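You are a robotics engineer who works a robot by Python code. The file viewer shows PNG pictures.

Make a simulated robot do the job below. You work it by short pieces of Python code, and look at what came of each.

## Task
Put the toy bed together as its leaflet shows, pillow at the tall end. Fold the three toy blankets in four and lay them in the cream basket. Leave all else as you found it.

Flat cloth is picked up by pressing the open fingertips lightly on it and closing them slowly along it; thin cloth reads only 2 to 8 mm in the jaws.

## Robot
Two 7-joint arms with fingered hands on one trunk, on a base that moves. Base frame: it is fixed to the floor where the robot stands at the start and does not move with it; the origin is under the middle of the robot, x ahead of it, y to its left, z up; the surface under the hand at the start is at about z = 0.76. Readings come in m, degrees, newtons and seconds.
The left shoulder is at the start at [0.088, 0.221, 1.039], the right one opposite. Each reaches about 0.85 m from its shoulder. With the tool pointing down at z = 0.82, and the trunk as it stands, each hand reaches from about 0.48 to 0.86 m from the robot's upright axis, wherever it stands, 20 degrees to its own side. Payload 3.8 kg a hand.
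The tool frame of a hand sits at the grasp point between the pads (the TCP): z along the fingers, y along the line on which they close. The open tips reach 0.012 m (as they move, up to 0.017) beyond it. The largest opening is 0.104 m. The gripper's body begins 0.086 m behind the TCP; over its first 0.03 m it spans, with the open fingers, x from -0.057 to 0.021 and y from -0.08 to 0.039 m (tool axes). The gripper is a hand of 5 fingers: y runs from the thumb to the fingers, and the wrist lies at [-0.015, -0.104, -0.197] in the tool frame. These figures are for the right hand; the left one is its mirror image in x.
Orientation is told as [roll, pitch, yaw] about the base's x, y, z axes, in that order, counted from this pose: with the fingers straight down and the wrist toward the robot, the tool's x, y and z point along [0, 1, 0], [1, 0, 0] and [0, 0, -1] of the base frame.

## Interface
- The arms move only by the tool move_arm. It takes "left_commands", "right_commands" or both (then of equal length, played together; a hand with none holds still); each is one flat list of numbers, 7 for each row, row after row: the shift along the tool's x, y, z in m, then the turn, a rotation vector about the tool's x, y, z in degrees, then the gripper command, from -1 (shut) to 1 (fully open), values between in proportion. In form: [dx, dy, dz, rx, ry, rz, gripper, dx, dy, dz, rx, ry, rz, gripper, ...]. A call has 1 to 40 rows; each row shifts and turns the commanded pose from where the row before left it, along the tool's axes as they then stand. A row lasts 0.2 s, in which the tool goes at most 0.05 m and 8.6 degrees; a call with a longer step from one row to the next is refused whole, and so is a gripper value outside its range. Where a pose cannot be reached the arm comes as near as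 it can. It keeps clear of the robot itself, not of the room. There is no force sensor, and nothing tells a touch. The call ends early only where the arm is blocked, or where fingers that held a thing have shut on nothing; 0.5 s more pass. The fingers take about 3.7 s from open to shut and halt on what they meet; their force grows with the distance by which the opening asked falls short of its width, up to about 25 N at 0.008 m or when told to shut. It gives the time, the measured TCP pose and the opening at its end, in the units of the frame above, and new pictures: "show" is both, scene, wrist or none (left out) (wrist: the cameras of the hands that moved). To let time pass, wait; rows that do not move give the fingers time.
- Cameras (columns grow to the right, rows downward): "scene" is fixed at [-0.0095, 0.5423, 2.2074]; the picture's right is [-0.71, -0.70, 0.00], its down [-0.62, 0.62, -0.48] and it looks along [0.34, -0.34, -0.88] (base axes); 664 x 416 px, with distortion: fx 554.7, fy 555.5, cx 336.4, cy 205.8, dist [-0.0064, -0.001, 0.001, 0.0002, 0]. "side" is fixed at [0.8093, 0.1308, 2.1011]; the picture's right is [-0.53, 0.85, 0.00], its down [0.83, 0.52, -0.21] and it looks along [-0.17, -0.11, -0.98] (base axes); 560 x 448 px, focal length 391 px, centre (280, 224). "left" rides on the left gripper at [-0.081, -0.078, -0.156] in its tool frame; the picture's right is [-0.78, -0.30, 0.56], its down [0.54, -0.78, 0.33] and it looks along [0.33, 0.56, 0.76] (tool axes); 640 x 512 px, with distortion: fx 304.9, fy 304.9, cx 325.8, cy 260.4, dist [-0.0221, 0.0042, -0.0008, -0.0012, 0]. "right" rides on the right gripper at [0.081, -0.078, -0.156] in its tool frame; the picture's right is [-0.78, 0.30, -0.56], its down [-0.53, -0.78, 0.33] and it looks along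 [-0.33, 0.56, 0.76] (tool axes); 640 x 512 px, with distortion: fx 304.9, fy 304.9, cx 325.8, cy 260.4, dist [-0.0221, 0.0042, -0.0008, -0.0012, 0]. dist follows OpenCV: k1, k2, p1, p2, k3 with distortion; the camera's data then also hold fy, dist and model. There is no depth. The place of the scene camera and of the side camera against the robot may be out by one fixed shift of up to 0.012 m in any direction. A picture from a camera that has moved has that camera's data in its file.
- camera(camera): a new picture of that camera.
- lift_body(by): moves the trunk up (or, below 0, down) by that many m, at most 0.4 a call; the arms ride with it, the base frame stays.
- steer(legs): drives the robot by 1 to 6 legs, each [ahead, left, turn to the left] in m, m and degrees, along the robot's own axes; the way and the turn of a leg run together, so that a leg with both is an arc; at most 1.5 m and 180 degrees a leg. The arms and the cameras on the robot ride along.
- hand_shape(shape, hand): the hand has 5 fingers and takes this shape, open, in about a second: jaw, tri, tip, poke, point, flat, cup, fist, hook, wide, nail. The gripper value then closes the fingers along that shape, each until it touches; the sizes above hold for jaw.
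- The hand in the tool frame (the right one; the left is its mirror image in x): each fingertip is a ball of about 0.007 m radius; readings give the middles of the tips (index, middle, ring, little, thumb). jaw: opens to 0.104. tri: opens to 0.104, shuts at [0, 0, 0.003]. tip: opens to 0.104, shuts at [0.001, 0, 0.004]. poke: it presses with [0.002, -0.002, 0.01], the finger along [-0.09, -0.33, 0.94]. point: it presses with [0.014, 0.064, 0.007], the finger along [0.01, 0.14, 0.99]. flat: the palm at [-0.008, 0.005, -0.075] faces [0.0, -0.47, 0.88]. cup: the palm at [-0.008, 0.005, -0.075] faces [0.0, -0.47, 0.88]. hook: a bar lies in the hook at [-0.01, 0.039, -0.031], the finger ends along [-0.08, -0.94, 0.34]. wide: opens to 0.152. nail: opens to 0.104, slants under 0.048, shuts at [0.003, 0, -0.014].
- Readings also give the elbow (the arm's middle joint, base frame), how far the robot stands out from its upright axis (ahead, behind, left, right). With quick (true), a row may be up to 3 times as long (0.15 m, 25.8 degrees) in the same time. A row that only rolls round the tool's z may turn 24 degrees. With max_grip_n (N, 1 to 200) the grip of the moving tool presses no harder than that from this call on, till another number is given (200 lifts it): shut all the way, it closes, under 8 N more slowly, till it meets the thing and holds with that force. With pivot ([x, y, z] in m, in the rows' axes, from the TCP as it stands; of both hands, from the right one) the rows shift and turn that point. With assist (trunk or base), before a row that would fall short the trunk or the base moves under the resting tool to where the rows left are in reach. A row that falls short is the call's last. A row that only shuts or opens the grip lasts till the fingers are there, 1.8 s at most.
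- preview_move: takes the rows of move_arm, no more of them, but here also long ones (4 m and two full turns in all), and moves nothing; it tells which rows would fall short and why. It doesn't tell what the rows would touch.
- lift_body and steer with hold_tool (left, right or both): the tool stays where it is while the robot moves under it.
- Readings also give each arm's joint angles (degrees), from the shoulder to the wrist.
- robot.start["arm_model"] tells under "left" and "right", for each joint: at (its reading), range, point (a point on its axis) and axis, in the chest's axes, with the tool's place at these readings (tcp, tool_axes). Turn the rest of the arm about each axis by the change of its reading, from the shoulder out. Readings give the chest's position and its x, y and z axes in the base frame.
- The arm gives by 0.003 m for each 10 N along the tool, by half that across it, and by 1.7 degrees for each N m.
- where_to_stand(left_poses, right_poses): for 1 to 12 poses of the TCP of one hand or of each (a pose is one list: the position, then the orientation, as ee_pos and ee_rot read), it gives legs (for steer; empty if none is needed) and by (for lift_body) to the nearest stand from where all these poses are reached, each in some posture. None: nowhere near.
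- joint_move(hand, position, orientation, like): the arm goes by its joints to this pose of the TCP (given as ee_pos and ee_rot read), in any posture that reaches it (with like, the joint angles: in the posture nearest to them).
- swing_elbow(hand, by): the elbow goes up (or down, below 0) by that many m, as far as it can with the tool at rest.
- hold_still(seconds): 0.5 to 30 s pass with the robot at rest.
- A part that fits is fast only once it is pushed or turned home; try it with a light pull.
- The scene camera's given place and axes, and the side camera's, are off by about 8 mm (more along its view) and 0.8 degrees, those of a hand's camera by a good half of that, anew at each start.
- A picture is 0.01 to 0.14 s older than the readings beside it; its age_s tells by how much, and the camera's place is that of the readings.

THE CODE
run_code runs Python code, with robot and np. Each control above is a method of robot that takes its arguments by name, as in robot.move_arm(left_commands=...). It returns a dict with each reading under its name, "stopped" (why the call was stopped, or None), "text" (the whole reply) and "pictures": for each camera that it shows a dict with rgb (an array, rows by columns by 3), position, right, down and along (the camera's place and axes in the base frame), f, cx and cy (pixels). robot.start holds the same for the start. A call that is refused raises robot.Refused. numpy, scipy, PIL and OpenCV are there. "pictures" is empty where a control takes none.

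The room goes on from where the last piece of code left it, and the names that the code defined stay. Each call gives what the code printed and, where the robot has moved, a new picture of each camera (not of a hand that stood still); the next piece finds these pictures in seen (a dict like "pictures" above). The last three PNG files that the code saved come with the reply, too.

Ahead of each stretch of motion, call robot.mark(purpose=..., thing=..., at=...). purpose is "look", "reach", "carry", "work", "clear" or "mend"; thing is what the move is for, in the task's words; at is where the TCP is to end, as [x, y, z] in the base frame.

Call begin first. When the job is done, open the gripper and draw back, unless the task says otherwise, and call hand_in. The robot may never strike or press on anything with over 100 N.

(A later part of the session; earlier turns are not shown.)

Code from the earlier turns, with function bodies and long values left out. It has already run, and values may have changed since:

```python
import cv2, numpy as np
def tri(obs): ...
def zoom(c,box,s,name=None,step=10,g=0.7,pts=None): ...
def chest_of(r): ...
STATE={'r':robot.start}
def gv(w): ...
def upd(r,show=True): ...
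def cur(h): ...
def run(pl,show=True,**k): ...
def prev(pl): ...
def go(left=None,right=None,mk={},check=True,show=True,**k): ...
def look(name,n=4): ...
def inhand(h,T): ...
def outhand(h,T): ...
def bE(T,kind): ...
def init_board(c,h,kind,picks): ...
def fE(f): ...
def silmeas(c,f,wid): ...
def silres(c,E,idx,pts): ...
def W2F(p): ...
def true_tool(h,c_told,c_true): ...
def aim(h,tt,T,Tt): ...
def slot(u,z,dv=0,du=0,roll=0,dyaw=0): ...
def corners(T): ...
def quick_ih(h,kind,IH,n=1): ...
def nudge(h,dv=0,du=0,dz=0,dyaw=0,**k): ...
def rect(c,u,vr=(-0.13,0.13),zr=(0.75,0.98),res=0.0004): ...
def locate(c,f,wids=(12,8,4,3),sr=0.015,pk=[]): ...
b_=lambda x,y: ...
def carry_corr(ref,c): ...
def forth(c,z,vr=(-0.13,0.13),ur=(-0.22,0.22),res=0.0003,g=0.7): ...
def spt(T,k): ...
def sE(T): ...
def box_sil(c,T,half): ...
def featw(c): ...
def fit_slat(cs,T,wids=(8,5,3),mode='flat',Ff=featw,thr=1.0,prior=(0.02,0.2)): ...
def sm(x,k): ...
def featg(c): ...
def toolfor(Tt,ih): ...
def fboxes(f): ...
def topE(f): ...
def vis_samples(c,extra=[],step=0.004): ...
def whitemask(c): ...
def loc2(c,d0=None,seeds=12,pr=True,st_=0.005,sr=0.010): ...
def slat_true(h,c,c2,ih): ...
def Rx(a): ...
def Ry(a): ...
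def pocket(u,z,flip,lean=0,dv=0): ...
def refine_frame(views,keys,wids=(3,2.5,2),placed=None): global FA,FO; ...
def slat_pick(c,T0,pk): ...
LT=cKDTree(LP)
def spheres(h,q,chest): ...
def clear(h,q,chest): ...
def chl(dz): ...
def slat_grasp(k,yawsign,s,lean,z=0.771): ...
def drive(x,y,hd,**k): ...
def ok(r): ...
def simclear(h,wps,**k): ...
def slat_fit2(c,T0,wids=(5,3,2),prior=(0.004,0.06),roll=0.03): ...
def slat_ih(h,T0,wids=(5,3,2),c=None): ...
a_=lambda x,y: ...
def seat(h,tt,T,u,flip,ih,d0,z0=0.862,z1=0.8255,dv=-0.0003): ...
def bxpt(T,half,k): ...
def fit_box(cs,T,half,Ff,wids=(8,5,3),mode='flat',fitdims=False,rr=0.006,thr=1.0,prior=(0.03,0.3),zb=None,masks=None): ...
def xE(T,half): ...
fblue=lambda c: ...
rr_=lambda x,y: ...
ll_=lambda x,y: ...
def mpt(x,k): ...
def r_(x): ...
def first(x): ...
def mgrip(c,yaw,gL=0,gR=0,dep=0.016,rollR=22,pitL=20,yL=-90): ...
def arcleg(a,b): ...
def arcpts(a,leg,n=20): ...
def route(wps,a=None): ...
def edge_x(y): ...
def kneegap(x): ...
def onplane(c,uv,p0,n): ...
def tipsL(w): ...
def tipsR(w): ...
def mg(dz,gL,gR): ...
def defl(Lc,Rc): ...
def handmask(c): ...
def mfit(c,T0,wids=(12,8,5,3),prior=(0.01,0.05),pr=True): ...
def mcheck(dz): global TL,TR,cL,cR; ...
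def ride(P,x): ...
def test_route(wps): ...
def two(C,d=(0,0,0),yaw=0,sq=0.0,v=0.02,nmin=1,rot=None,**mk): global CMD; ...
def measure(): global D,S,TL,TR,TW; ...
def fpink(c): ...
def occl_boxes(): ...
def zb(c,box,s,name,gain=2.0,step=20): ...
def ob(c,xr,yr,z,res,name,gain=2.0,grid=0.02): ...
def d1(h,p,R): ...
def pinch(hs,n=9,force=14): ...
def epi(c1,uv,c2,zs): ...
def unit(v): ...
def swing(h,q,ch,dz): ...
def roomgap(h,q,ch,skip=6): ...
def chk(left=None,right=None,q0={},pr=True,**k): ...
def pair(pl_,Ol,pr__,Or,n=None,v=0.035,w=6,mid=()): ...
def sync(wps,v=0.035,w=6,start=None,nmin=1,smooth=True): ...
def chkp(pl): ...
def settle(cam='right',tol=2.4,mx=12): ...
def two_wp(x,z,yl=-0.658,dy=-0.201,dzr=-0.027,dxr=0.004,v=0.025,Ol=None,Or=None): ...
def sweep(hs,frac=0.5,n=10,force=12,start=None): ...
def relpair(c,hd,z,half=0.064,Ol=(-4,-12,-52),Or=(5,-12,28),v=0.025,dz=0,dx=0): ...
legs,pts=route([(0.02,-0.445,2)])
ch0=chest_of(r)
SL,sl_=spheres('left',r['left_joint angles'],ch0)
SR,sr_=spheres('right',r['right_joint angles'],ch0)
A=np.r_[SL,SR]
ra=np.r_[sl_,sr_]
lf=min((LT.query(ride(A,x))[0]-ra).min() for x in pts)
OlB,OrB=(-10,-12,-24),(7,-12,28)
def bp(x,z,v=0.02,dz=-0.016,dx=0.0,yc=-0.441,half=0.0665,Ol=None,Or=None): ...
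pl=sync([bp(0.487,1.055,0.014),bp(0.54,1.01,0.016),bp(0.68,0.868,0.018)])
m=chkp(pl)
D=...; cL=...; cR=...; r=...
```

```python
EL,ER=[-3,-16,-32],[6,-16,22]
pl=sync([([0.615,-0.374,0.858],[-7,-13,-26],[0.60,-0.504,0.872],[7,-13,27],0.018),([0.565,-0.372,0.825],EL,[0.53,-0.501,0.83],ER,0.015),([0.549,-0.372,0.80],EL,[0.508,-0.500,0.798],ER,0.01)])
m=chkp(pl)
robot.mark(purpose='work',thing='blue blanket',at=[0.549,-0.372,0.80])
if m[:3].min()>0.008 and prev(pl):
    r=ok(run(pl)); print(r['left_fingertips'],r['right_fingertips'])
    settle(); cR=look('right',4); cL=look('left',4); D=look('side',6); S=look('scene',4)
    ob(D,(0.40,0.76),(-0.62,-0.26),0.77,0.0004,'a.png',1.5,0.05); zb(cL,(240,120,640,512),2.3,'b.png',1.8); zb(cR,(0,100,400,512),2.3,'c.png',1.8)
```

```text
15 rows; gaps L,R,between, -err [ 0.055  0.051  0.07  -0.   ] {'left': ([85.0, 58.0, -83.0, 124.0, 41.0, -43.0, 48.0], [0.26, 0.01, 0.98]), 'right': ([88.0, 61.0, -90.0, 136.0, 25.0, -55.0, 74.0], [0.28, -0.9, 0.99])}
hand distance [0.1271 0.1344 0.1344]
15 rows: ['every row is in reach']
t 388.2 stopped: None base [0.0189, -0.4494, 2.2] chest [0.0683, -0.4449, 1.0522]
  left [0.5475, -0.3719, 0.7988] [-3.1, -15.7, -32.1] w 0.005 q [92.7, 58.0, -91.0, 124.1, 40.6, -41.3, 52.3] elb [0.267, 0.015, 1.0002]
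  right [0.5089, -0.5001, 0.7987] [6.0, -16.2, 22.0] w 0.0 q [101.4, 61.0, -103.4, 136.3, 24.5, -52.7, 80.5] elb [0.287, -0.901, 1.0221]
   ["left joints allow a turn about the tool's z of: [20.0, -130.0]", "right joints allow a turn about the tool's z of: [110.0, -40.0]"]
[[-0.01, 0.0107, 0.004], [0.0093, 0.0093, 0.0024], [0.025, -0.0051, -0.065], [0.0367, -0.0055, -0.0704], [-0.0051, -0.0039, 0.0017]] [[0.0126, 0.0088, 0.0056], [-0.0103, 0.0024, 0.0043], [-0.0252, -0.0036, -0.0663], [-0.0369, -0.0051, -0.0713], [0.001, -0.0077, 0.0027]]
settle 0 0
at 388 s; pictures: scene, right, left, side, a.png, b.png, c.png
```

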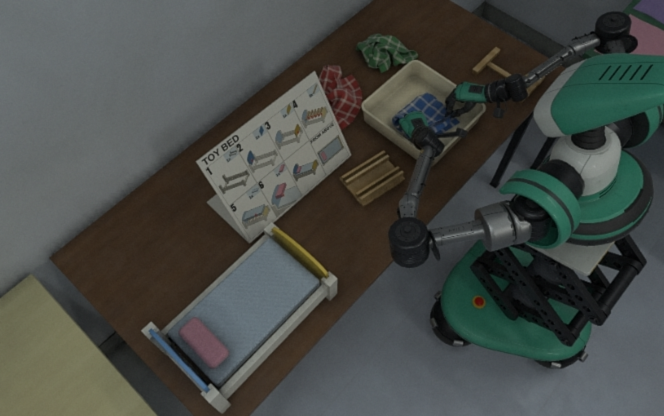

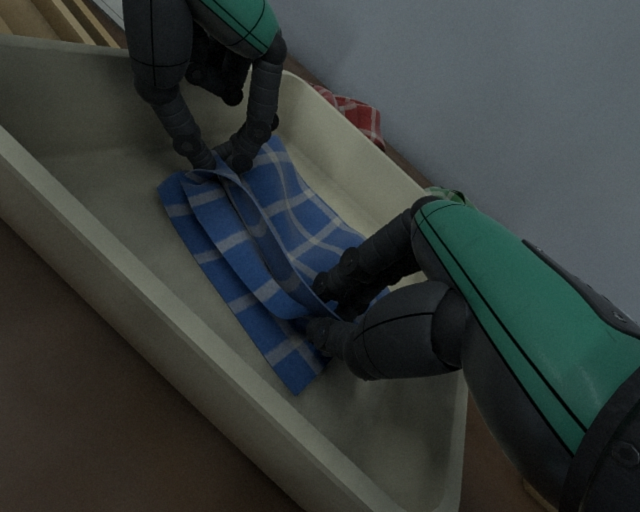

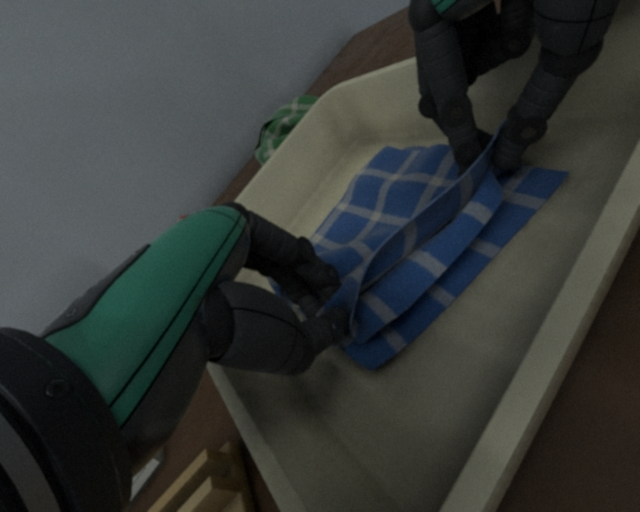

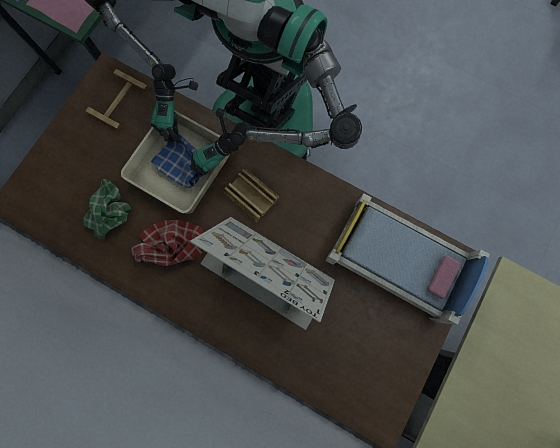

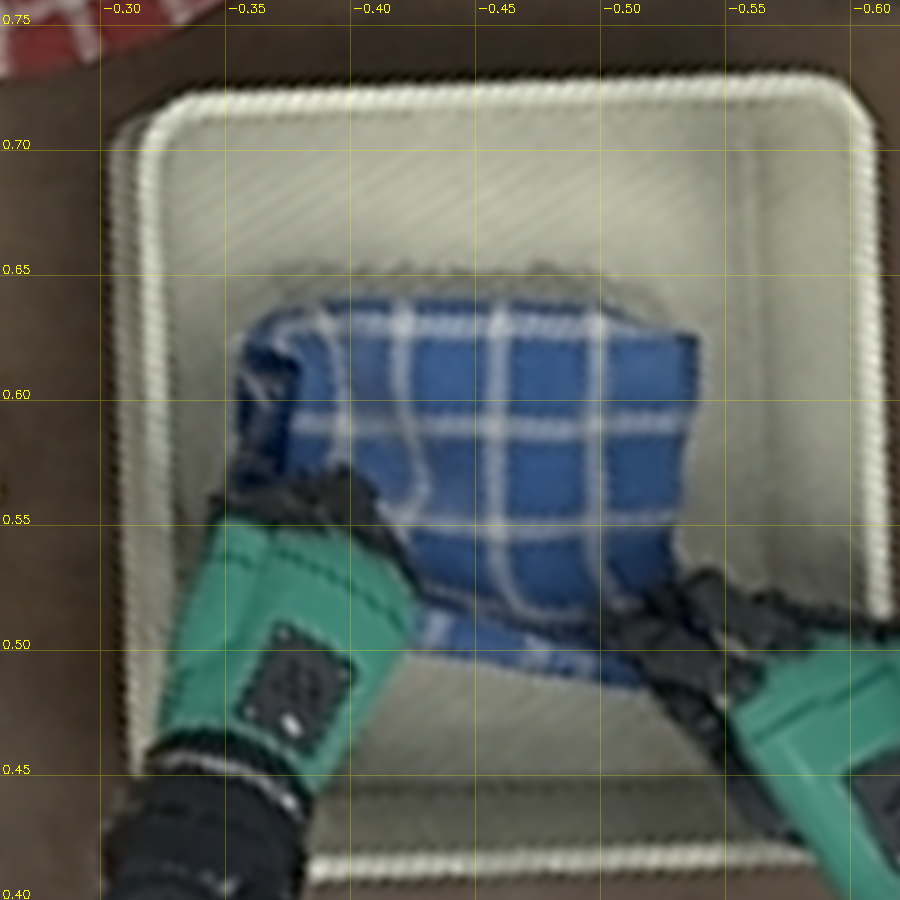

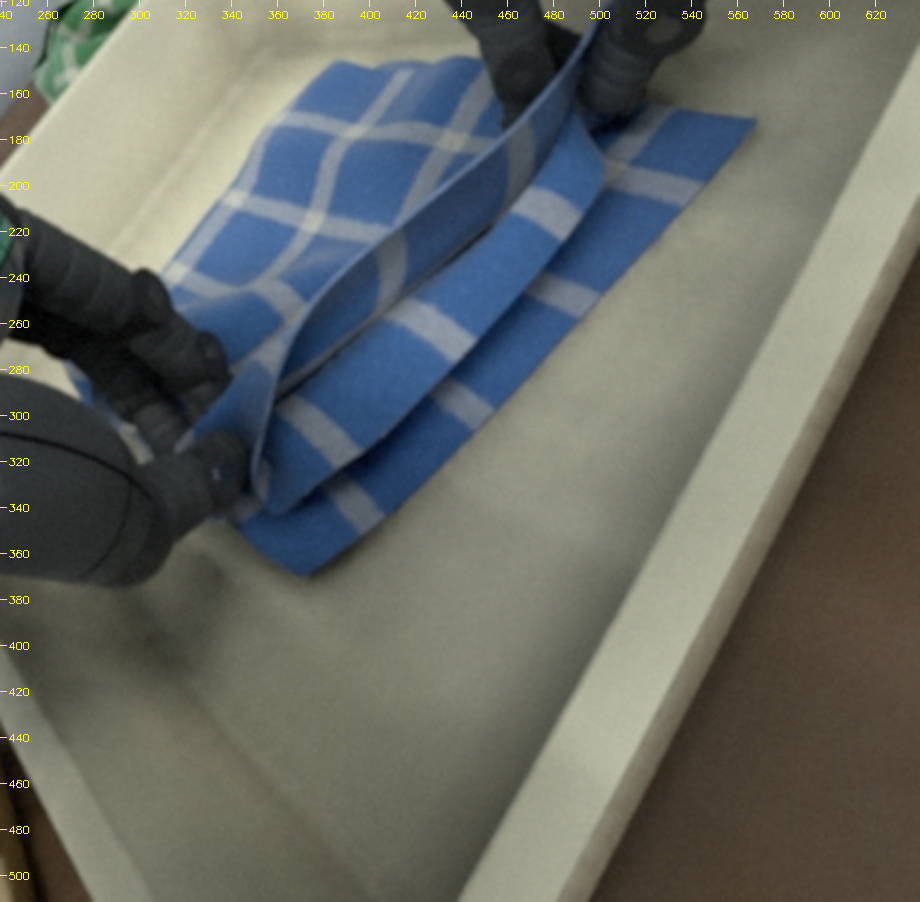

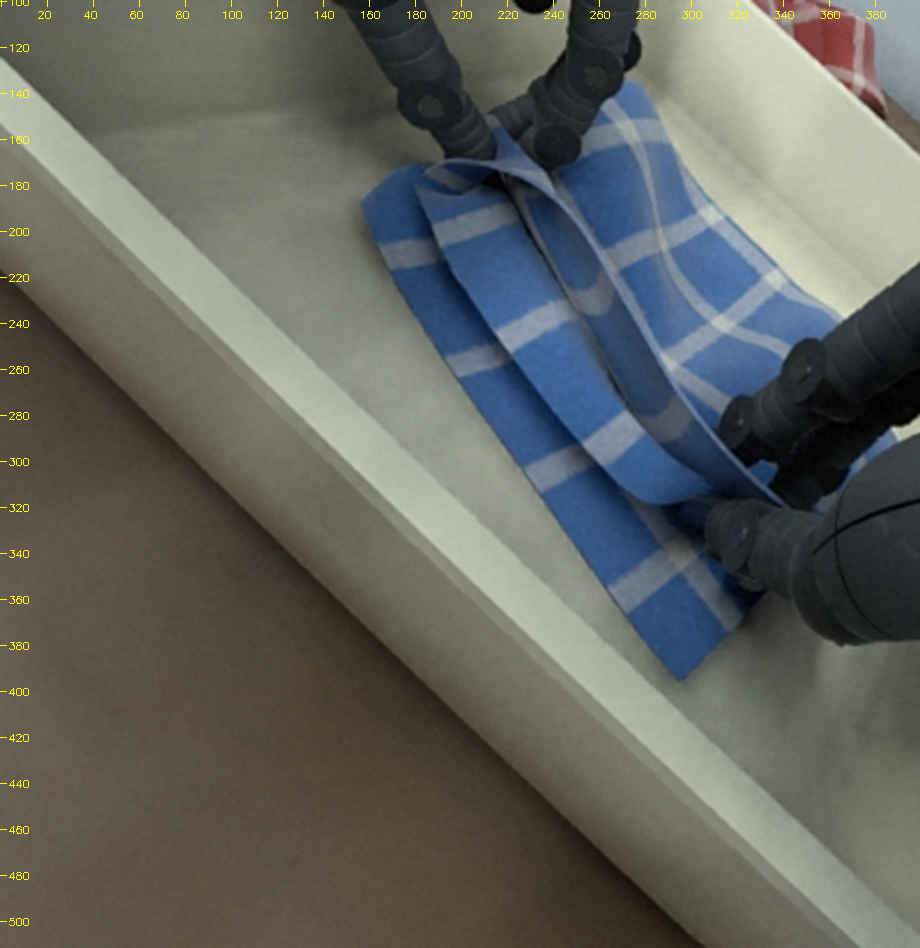

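```python
robot.mark(purpose='clear',thing='blue blanket',at=[0.53,-0.35,0.93])
pL_,RL_=cur('left'); pR_,RR_=cur('right')
r=ok(go(left=[(pL_+[0,-0.001,-0.002],RL_,gv(0.028))],right=[(pR_+[0,-0.001,-0.002],RR_,gv(0.028))],nmin=6,check=False,show=False))
pl=sync([(pL_+[-0.014,0.002,0.018],RL_,pR_+[-0.012,-0.004,0.018],RR_,0.01),([0.54,-0.35,0.93],[0,-10,-30],[0.51,-0.55,0.93],[3,-10,20],0.03)])
m=chkp(pl); r=ok(run(pl)); settle(); cR=look('right',4); cL=look('left',4); D=look('side',6); S=look('scene',4)
ob(D,(0.42,0.72),(-0.6,-0.3),0.772,0.0003,'a.png',1.5,0.05); ob(cR,(0.42,0.72),(-0.6,-0.3),0.775,0.0003,'b.png',1.8,0.05); ob(cL,(0.42,0.72),(-0.6,-0.3),0.775,0.0003,'c.png',1.8,0.05);
```

```text
8 rows; gaps L,R,between, -err [ 0.052  0.049  0.072 -0.   ] {'left': ([106.0, 58.0, -79.0, 125.0, 68.0, -62.0, 41.0], [0.27, 0.02, 1.05]), 'right': ([112.0, 68.0, -84.0, 136.0, 64.0, -66.0, 58.0], [0.26, -0.92, 1.06])}
hand distance [0.1391 0.2022 0.2022]
t 393.3 stopped: None base [0.0189, -0.4494, 2.2] chest [0.0682, -0.4451, 1.0524]
  left [0.5396, -0.3501, 0.93] [-0.3, -9.9, -29.9] w 0.0284 q [109.6, 58.4, -82.3, 125.4, 68.8, -60.2, 42.0] elb [0.269, 0.0159, 1.0579]
  right [0.5088, -0.5497, 0.9302] [2.9, -10.3, 20.3] w 0.0284 q [122.0, 68.0, -93.6, 136.8, 65.2, -62.9, 59.5] elb [0.2539, -0.9198, 1.0789]
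   ["left joints allow a turn about the tool's z of: [200.0, -160.0]", "right joints allow a turn about the tool's z of: [150.0, -220.0]"]
settle 0 0
at 393 s; pictures: scene, right, left, side, a.png, b.png, c.png
```

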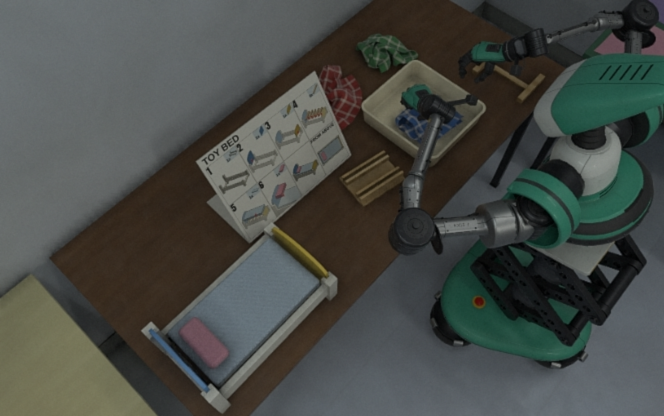

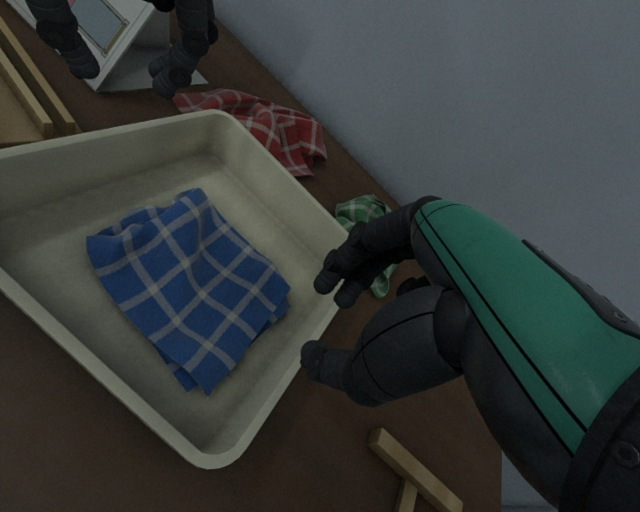

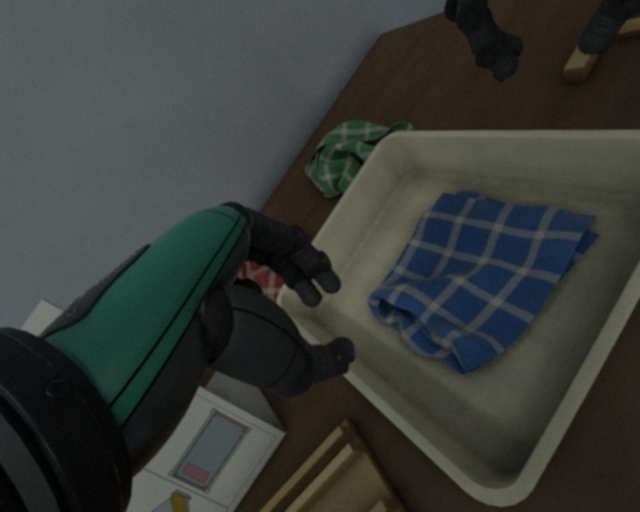

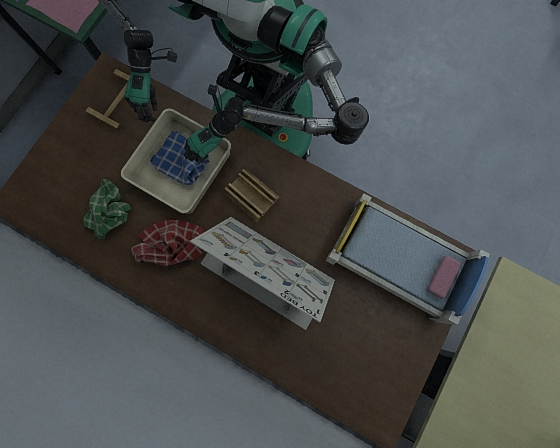

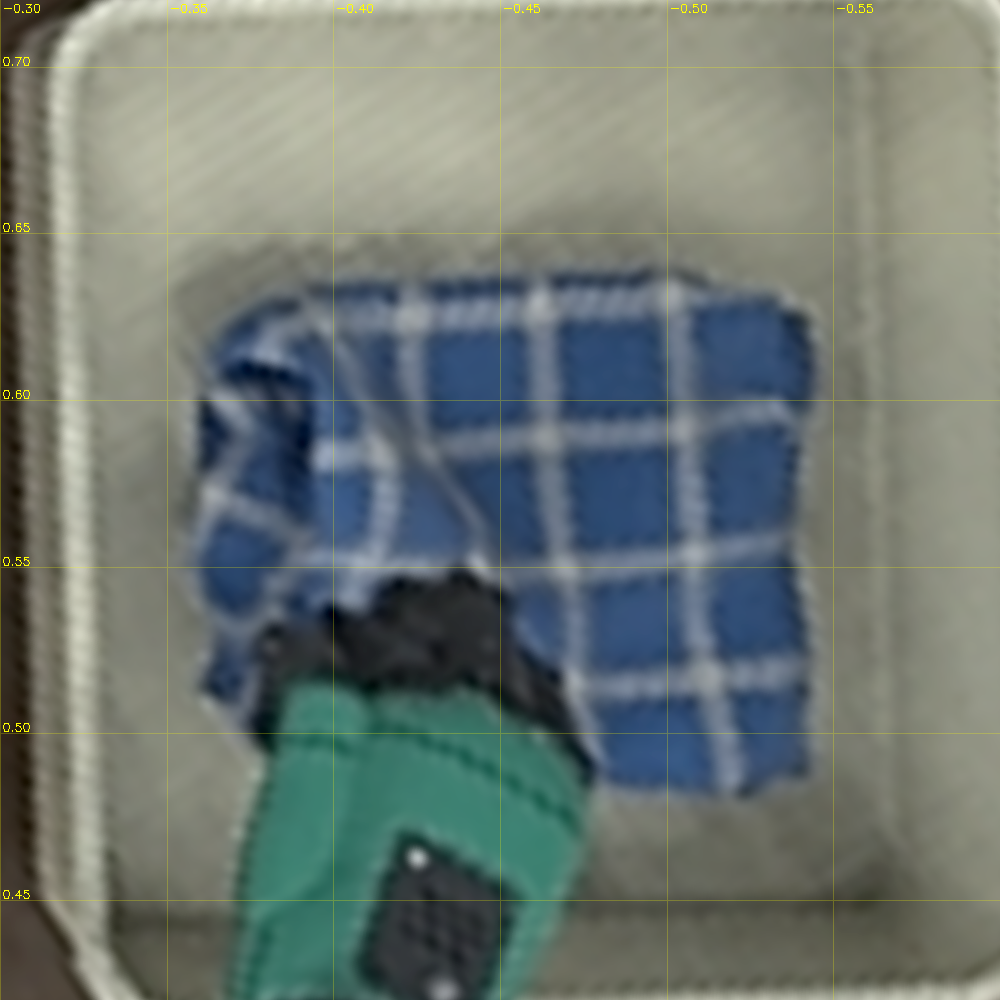

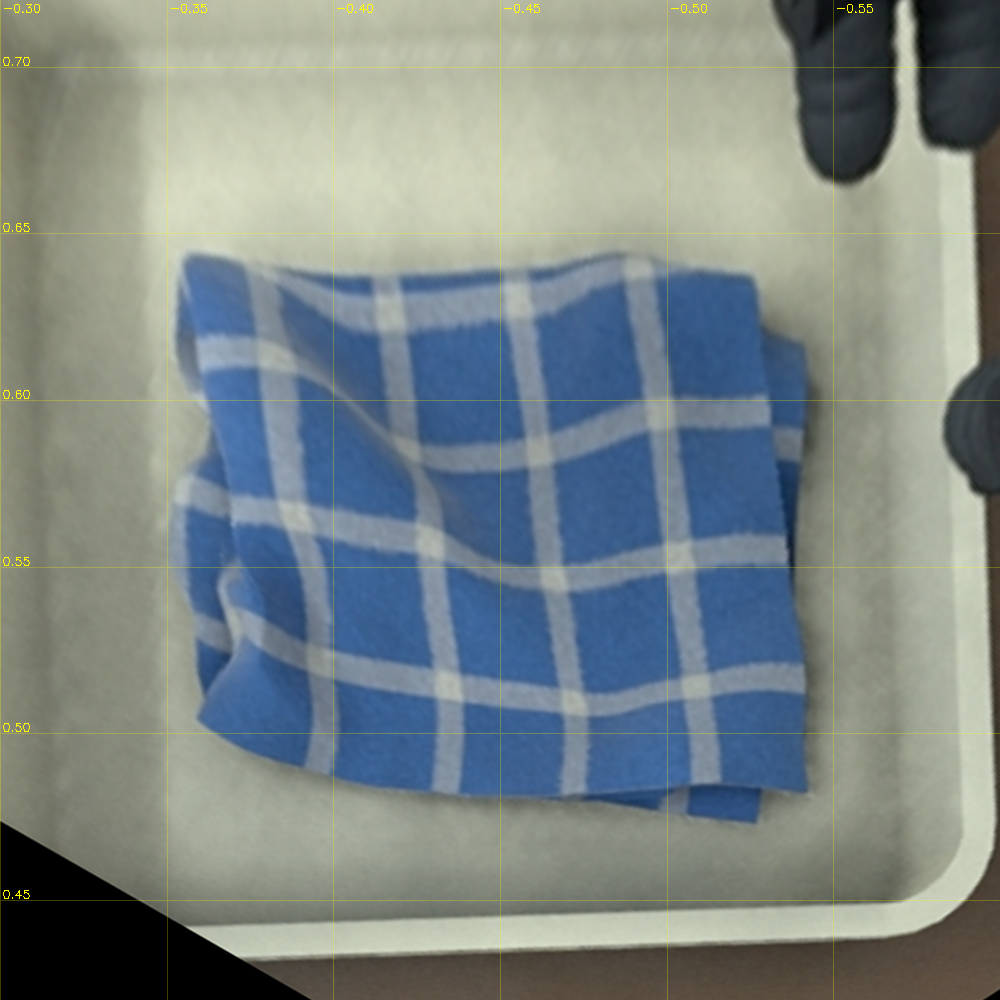

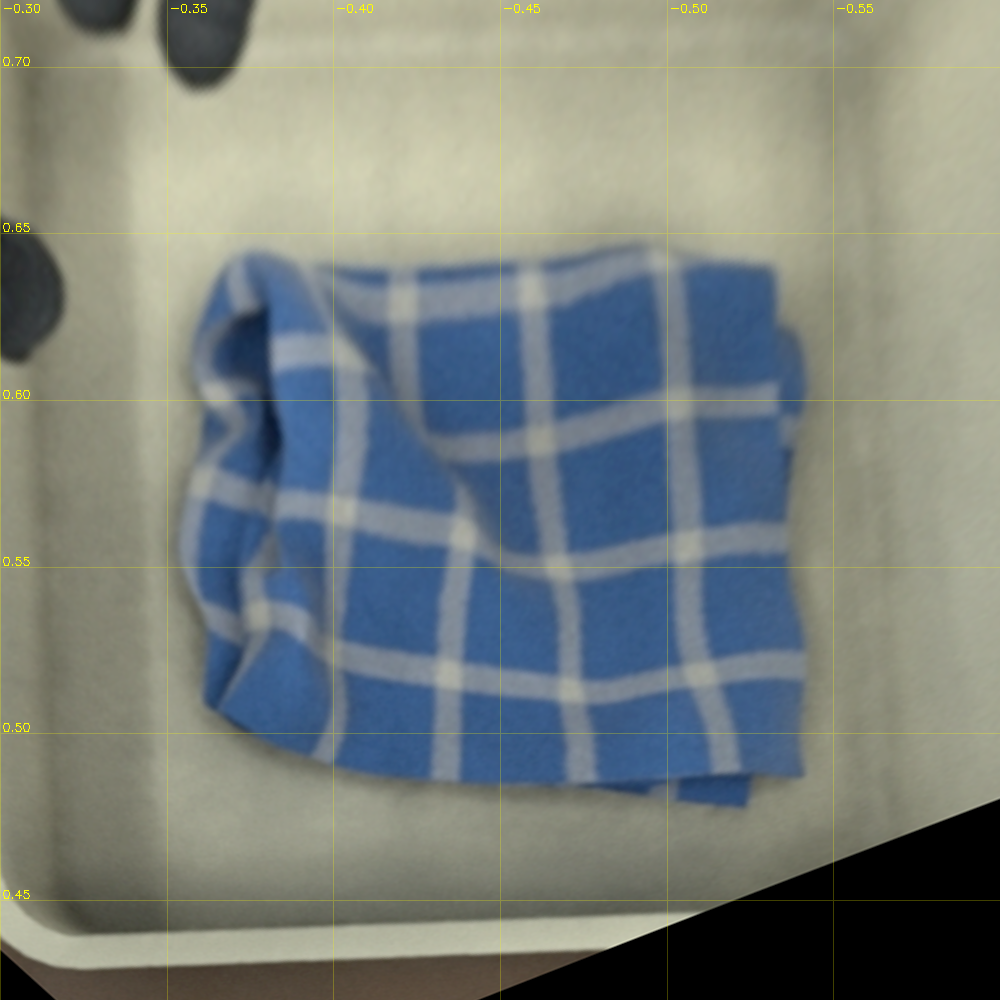

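```python
cR=look('right',16); cL=look('left',16)
zb(cR,(130,300,290,410),7,'a.png',2.2,10); zb(cL,(520,180,620,290),9,'b.png',2.2,10); zb(cR,(70,170,310,400),4.2,'c.png',2.0,20)
```

```text
at 393 s; pictures: a.png, b.png, c.png
```

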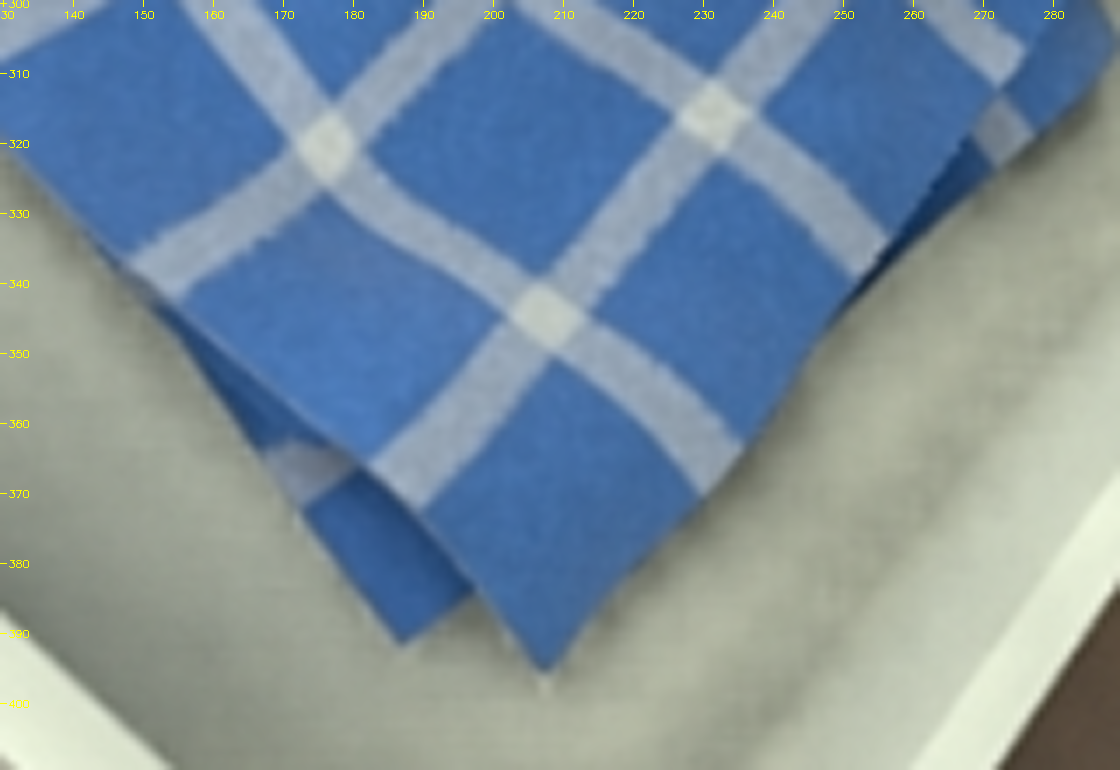

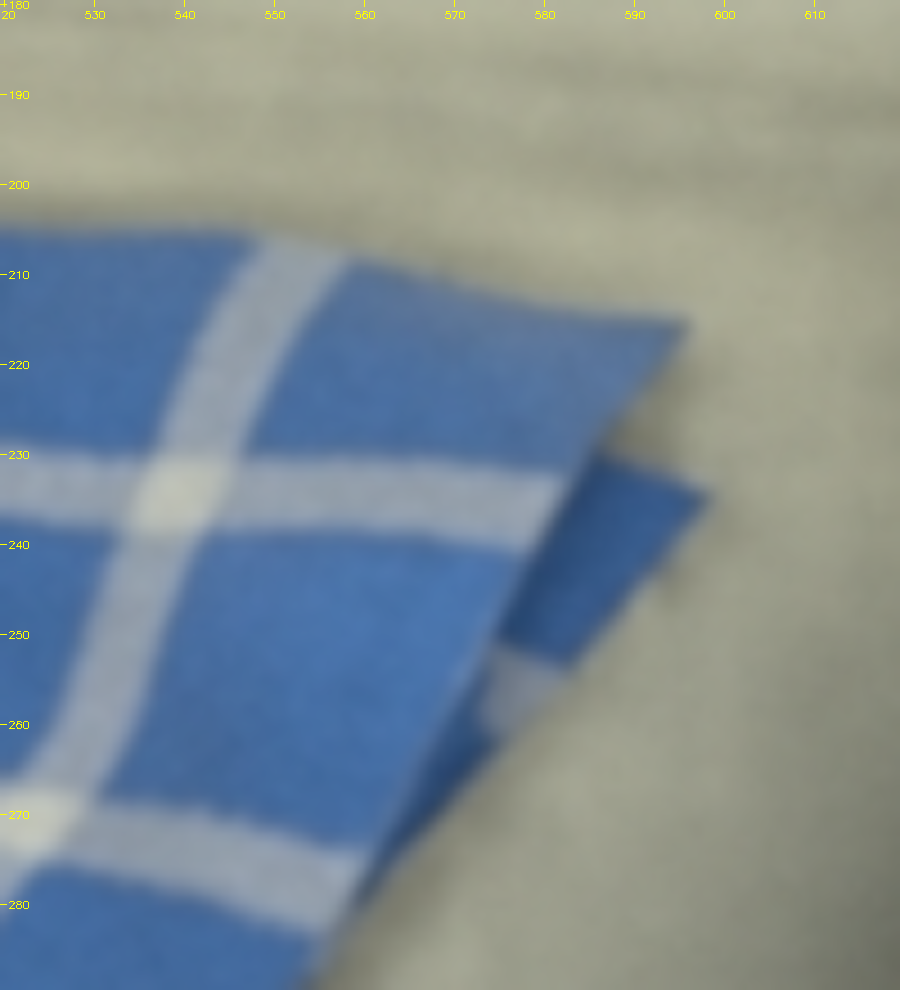

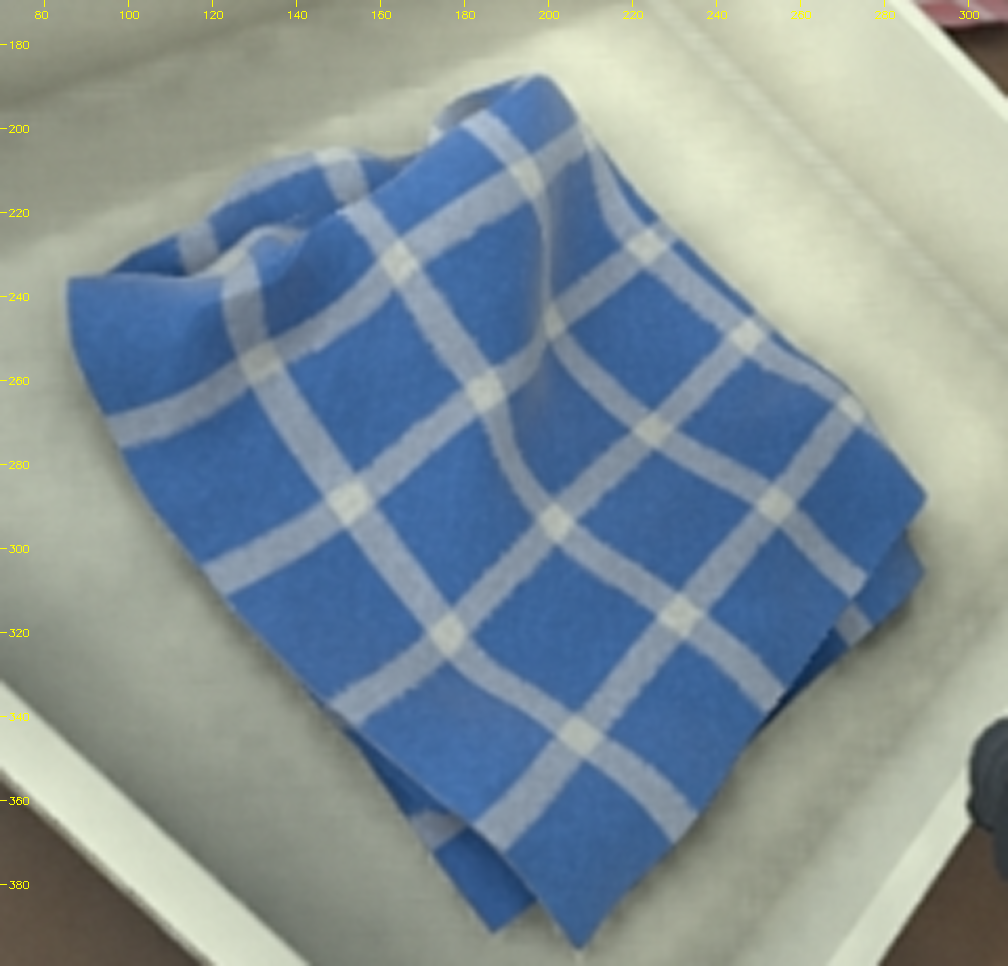

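```python
S=look('scene'); D=look('side')
print(STATE['r']['text'][:2500])
zoom(S,(0,0,664,416),2,'s_full.png',step=50)
zoom(D,(0,0,560,448),2,'d_full.png',step=50)
ob(D,(0.35,1.1),(-1.0,-0.1),0.77,0.0008,'d_or.png',gain=1.3,grid=0.05)
```

```text
time: 393.3
left_ee_pos: [0.5396, -0.3501, 0.93]
left_ee_rot: [-0.3, -9.9, -29.9]
left_gripper_width: 0.0284
left_shape: tri
left_fingertips: [[-0.0093, 0.0204, 0.0041], [0.0089, 0.0213, 0.0041], [0.0249, -0.0074, -0.0559], [0.0368, -0.0077, -0.0621], [0.0004, -0.0218, 0.0029]]
left_joint angles: [109.6, 58.4, -82.3, 125.4, 68.8, -60.2, 42.0]
left_elbow: [0.269, 0.0159, 1.0579]
right_ee_pos: [0.5088, -0.5497, 0.9302]
right_ee_rot: [2.9, -10.3, 20.3]
right_gripper_width: 0.0284
right_shape: tri
right_fingertips: [[0.0087, 0.0213, 0.0042], [-0.0093, 0.0207, 0.004], [-0.0247, -0.0064, -0.0559], [-0.0371, -0.009, -0.062], [0.0, -0.0213, 0.0027]]
right_joint angles: [122.0, 68.0, -93.6, 136.8, 65.2, -62.9, 59.5]
right_elbow: [0.2539, -0.9198, 1.0789]
left joints allow a turn about the tool's z of: [200.0, -160.0]
right joints allow a turn about the tool's z of: [150.0, -220.0]
trunk travel left (down, up): [-0.133, 0.323]
robot x, y, heading: [0.0189, -0.4494, 2.2]
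stands out: [0.58, 0.35, 0.52, 0.54]
chest position: [0.0682, -0.4451, 1.0524]
chest axes: [[0.9625, 0.031, -0.2696], [-0.0322, 0.9995, 0.0], [0.2695, 0.0087, 0.963]]
at 393 s; pictures: s_full.png, d_full.png, d_or.png
```

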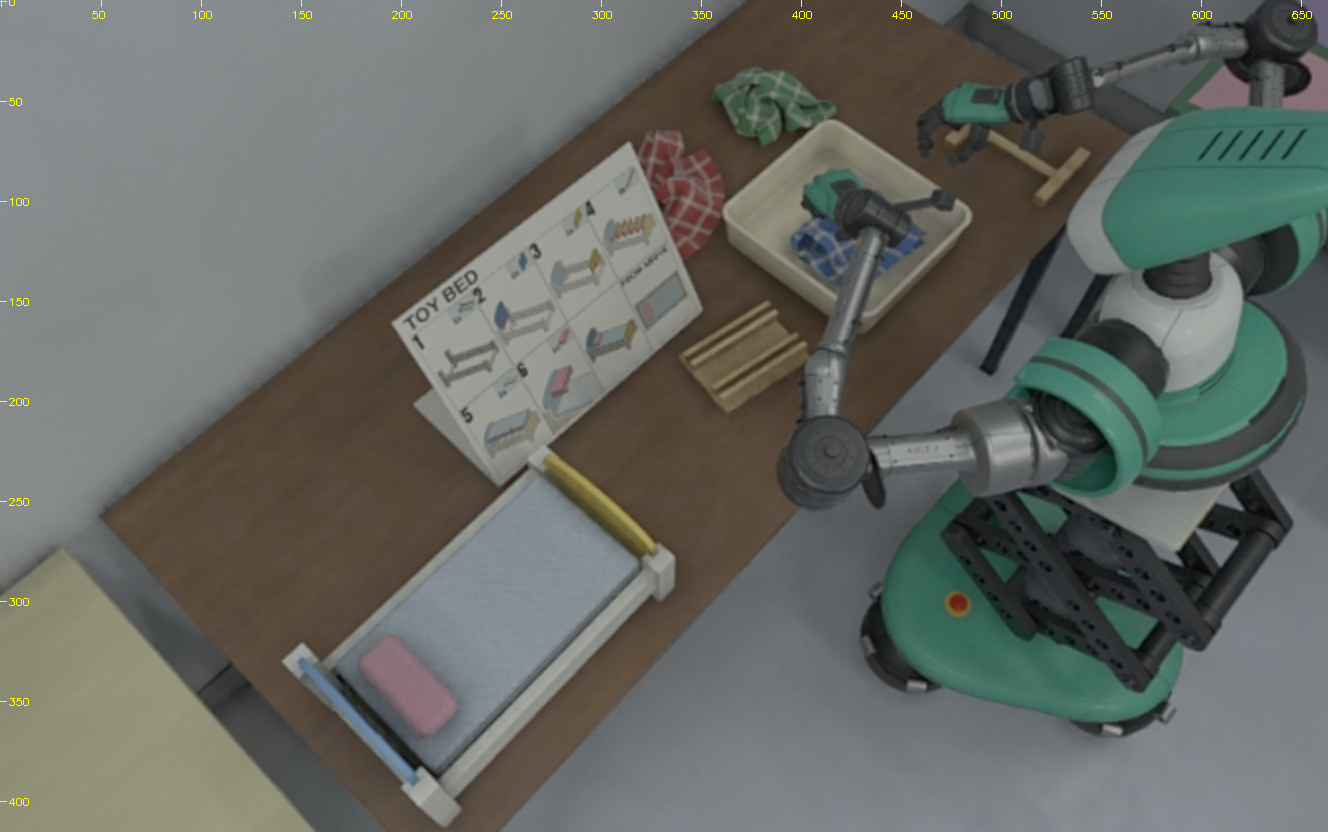

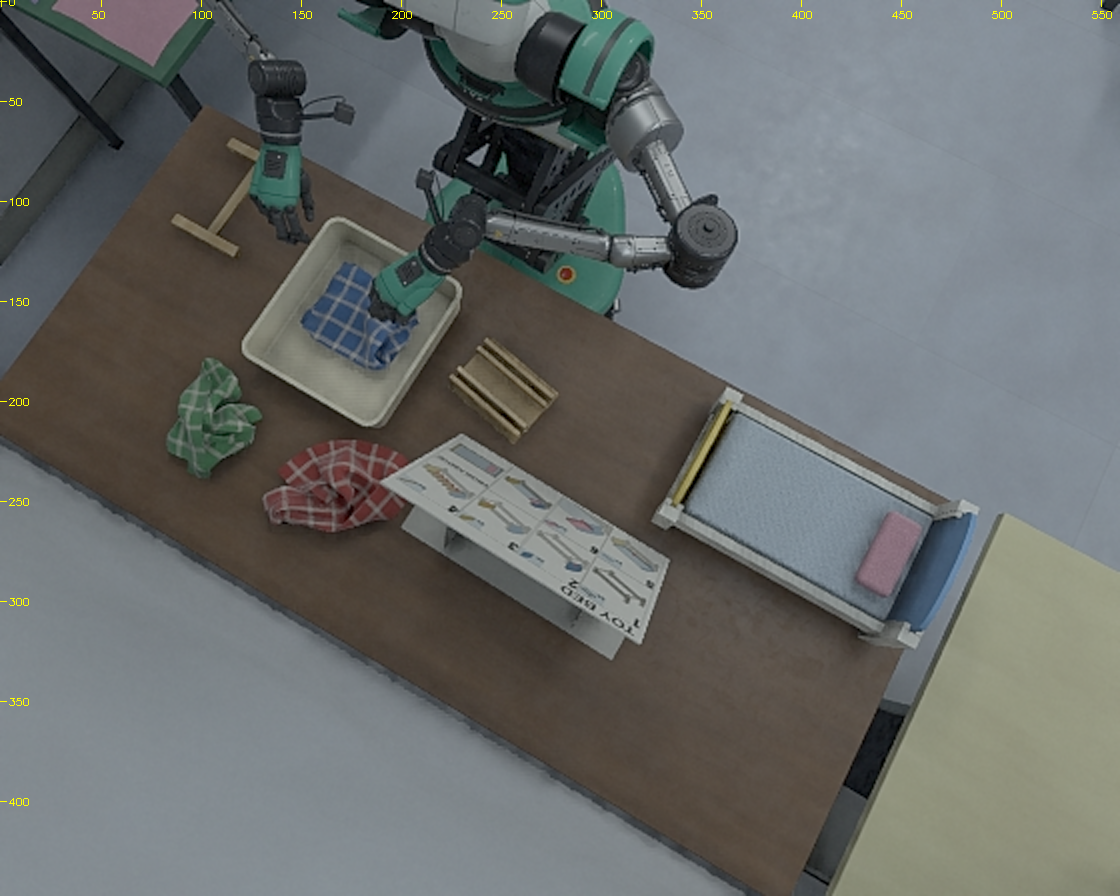

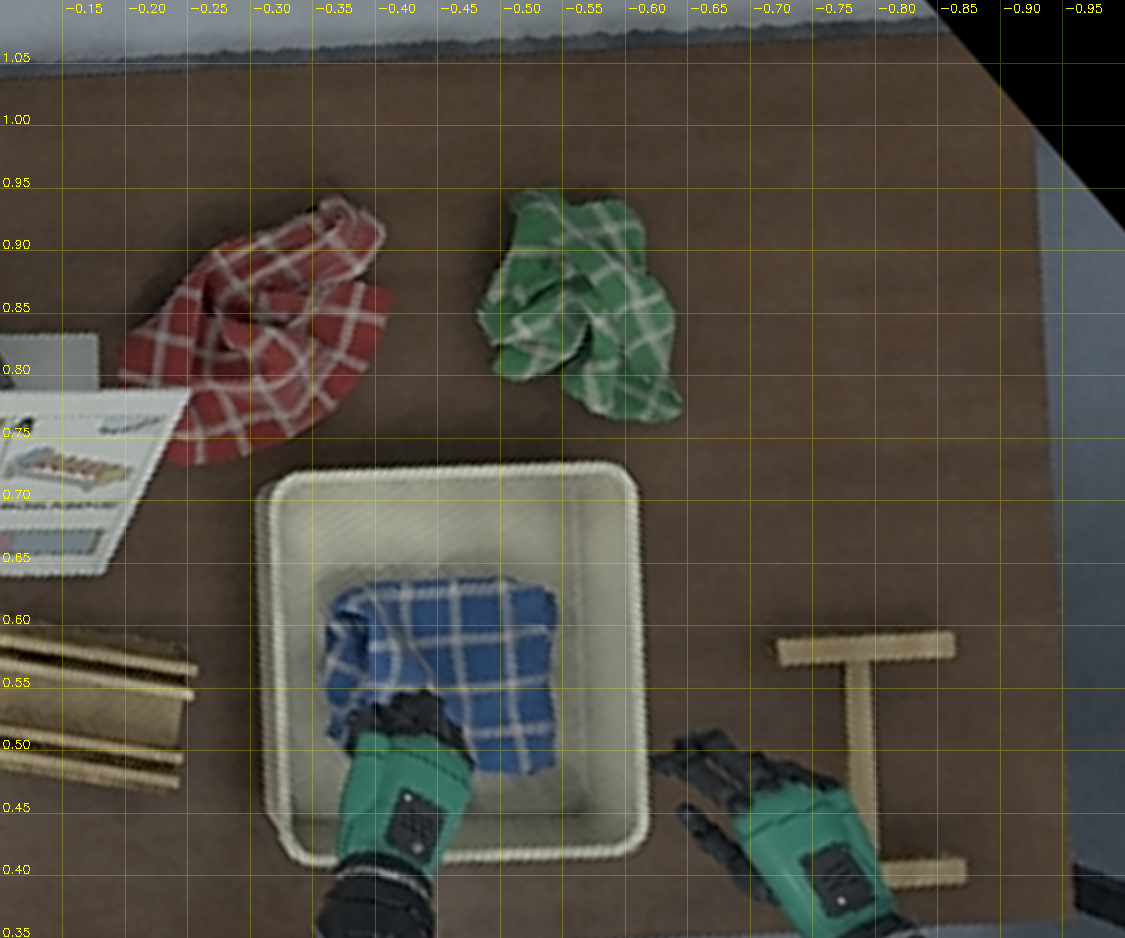

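```python
L=look('left',6); Rr=look('right',6)
zb(L,(0,0,640,512),2,'l.png',gain=1.6,step=40)
zb(Rr,(0,0,640,512),2,'r.png',gain=1.6,step=40)
```

```text
at 393 s; pictures: l.png, r.png
```

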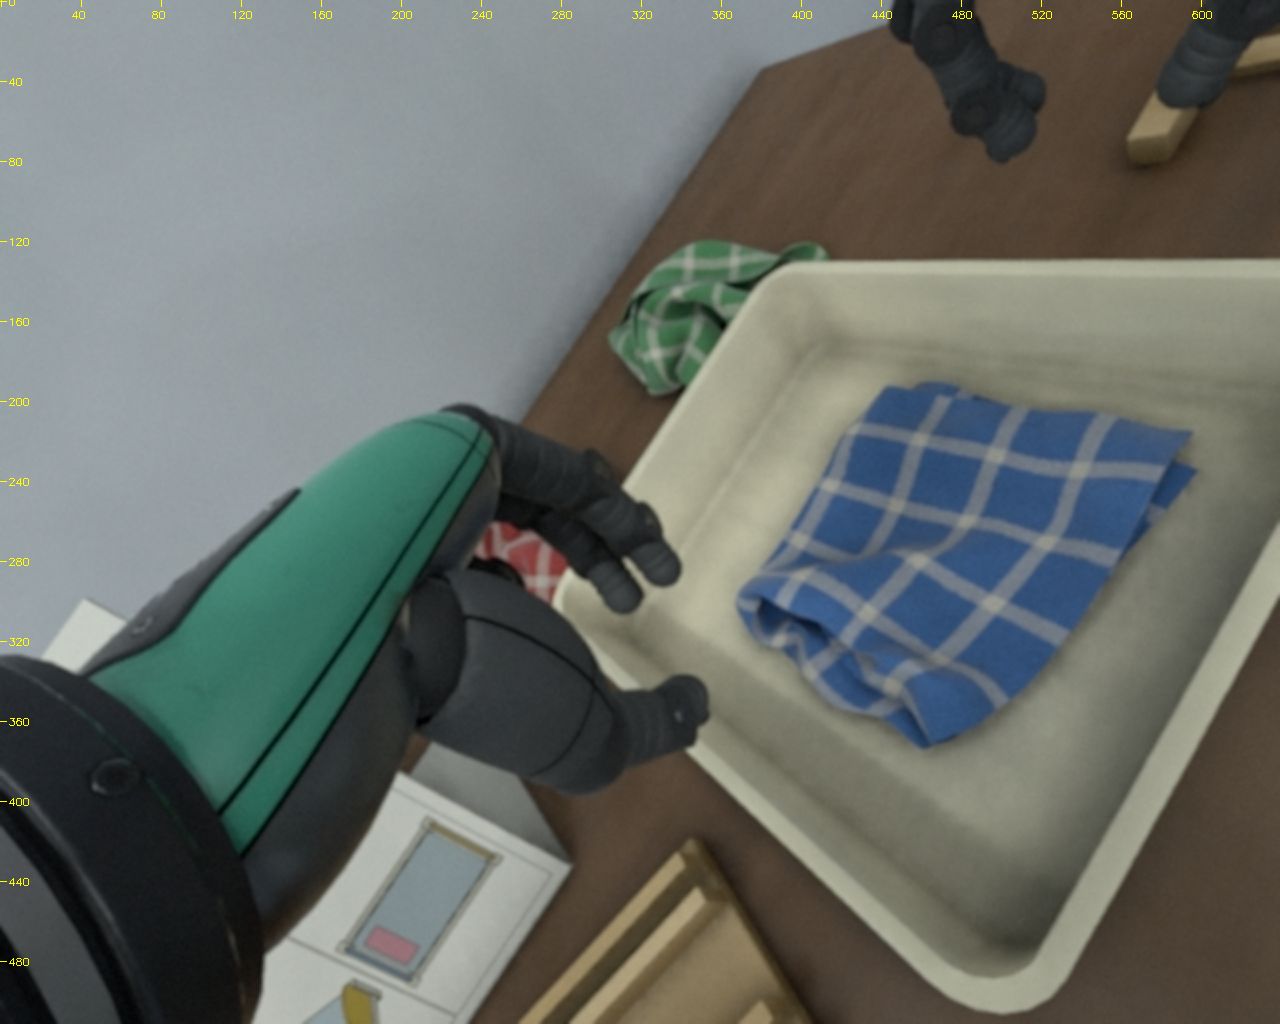

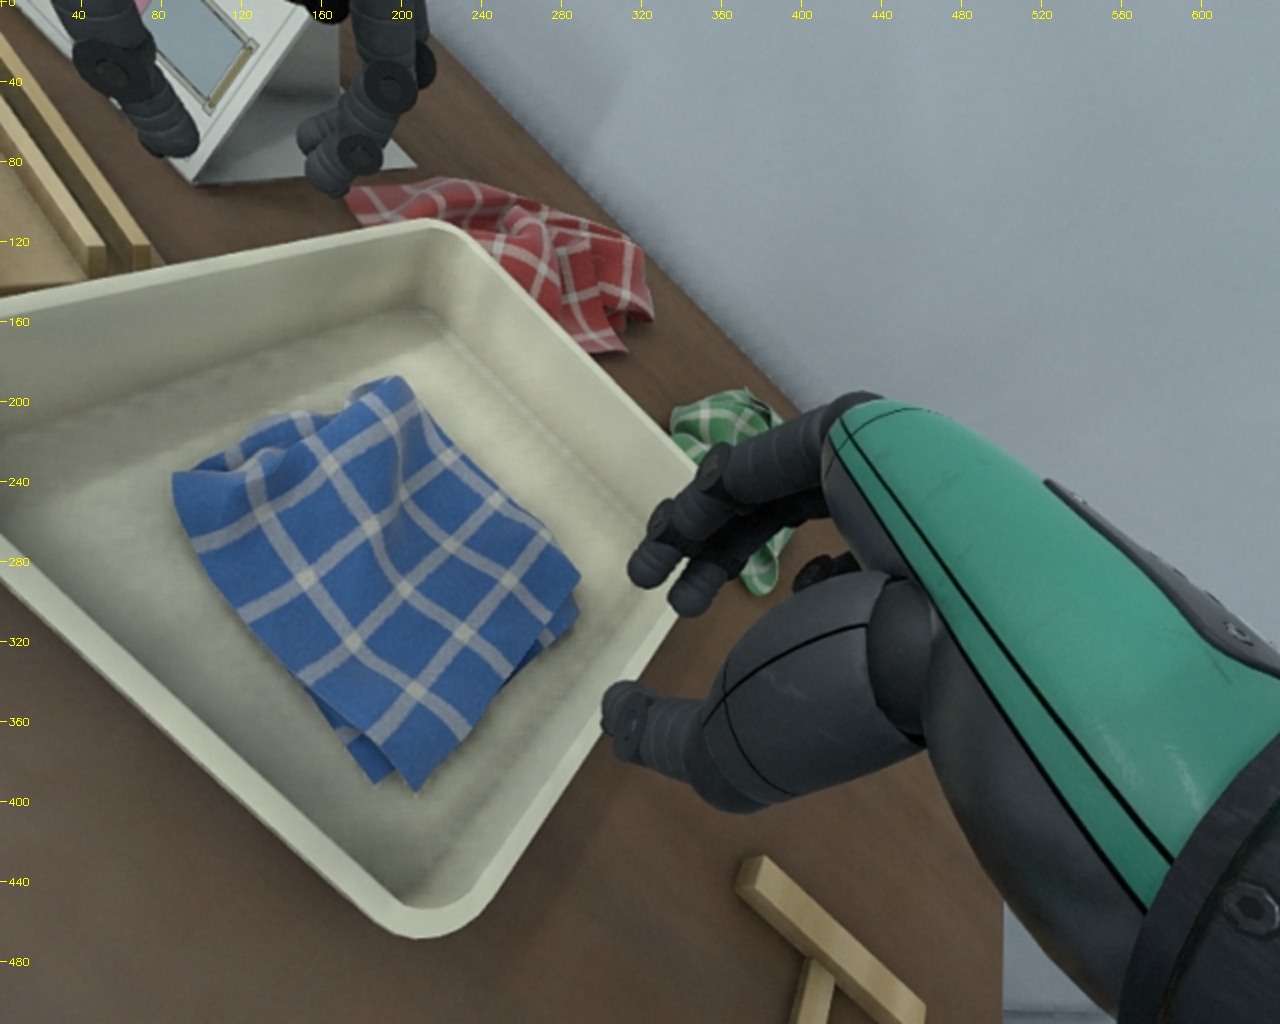

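```python
L=look('left',12); Rr=look('right',12)
zb(Rr,(140,280,300,405),7,'r.png',gain=2.2,step=20)
zb(L,(500,185,610,330),7,'l.png',gain=2.2,step=20)
ob(D,(0.72,1.0),(-0.70,-0.42),0.775,0.0003,'d_or.png',gain=2.0,grid=0.02)
```

```text
at 393 s; pictures: r.png, l.png, d_or.png
```

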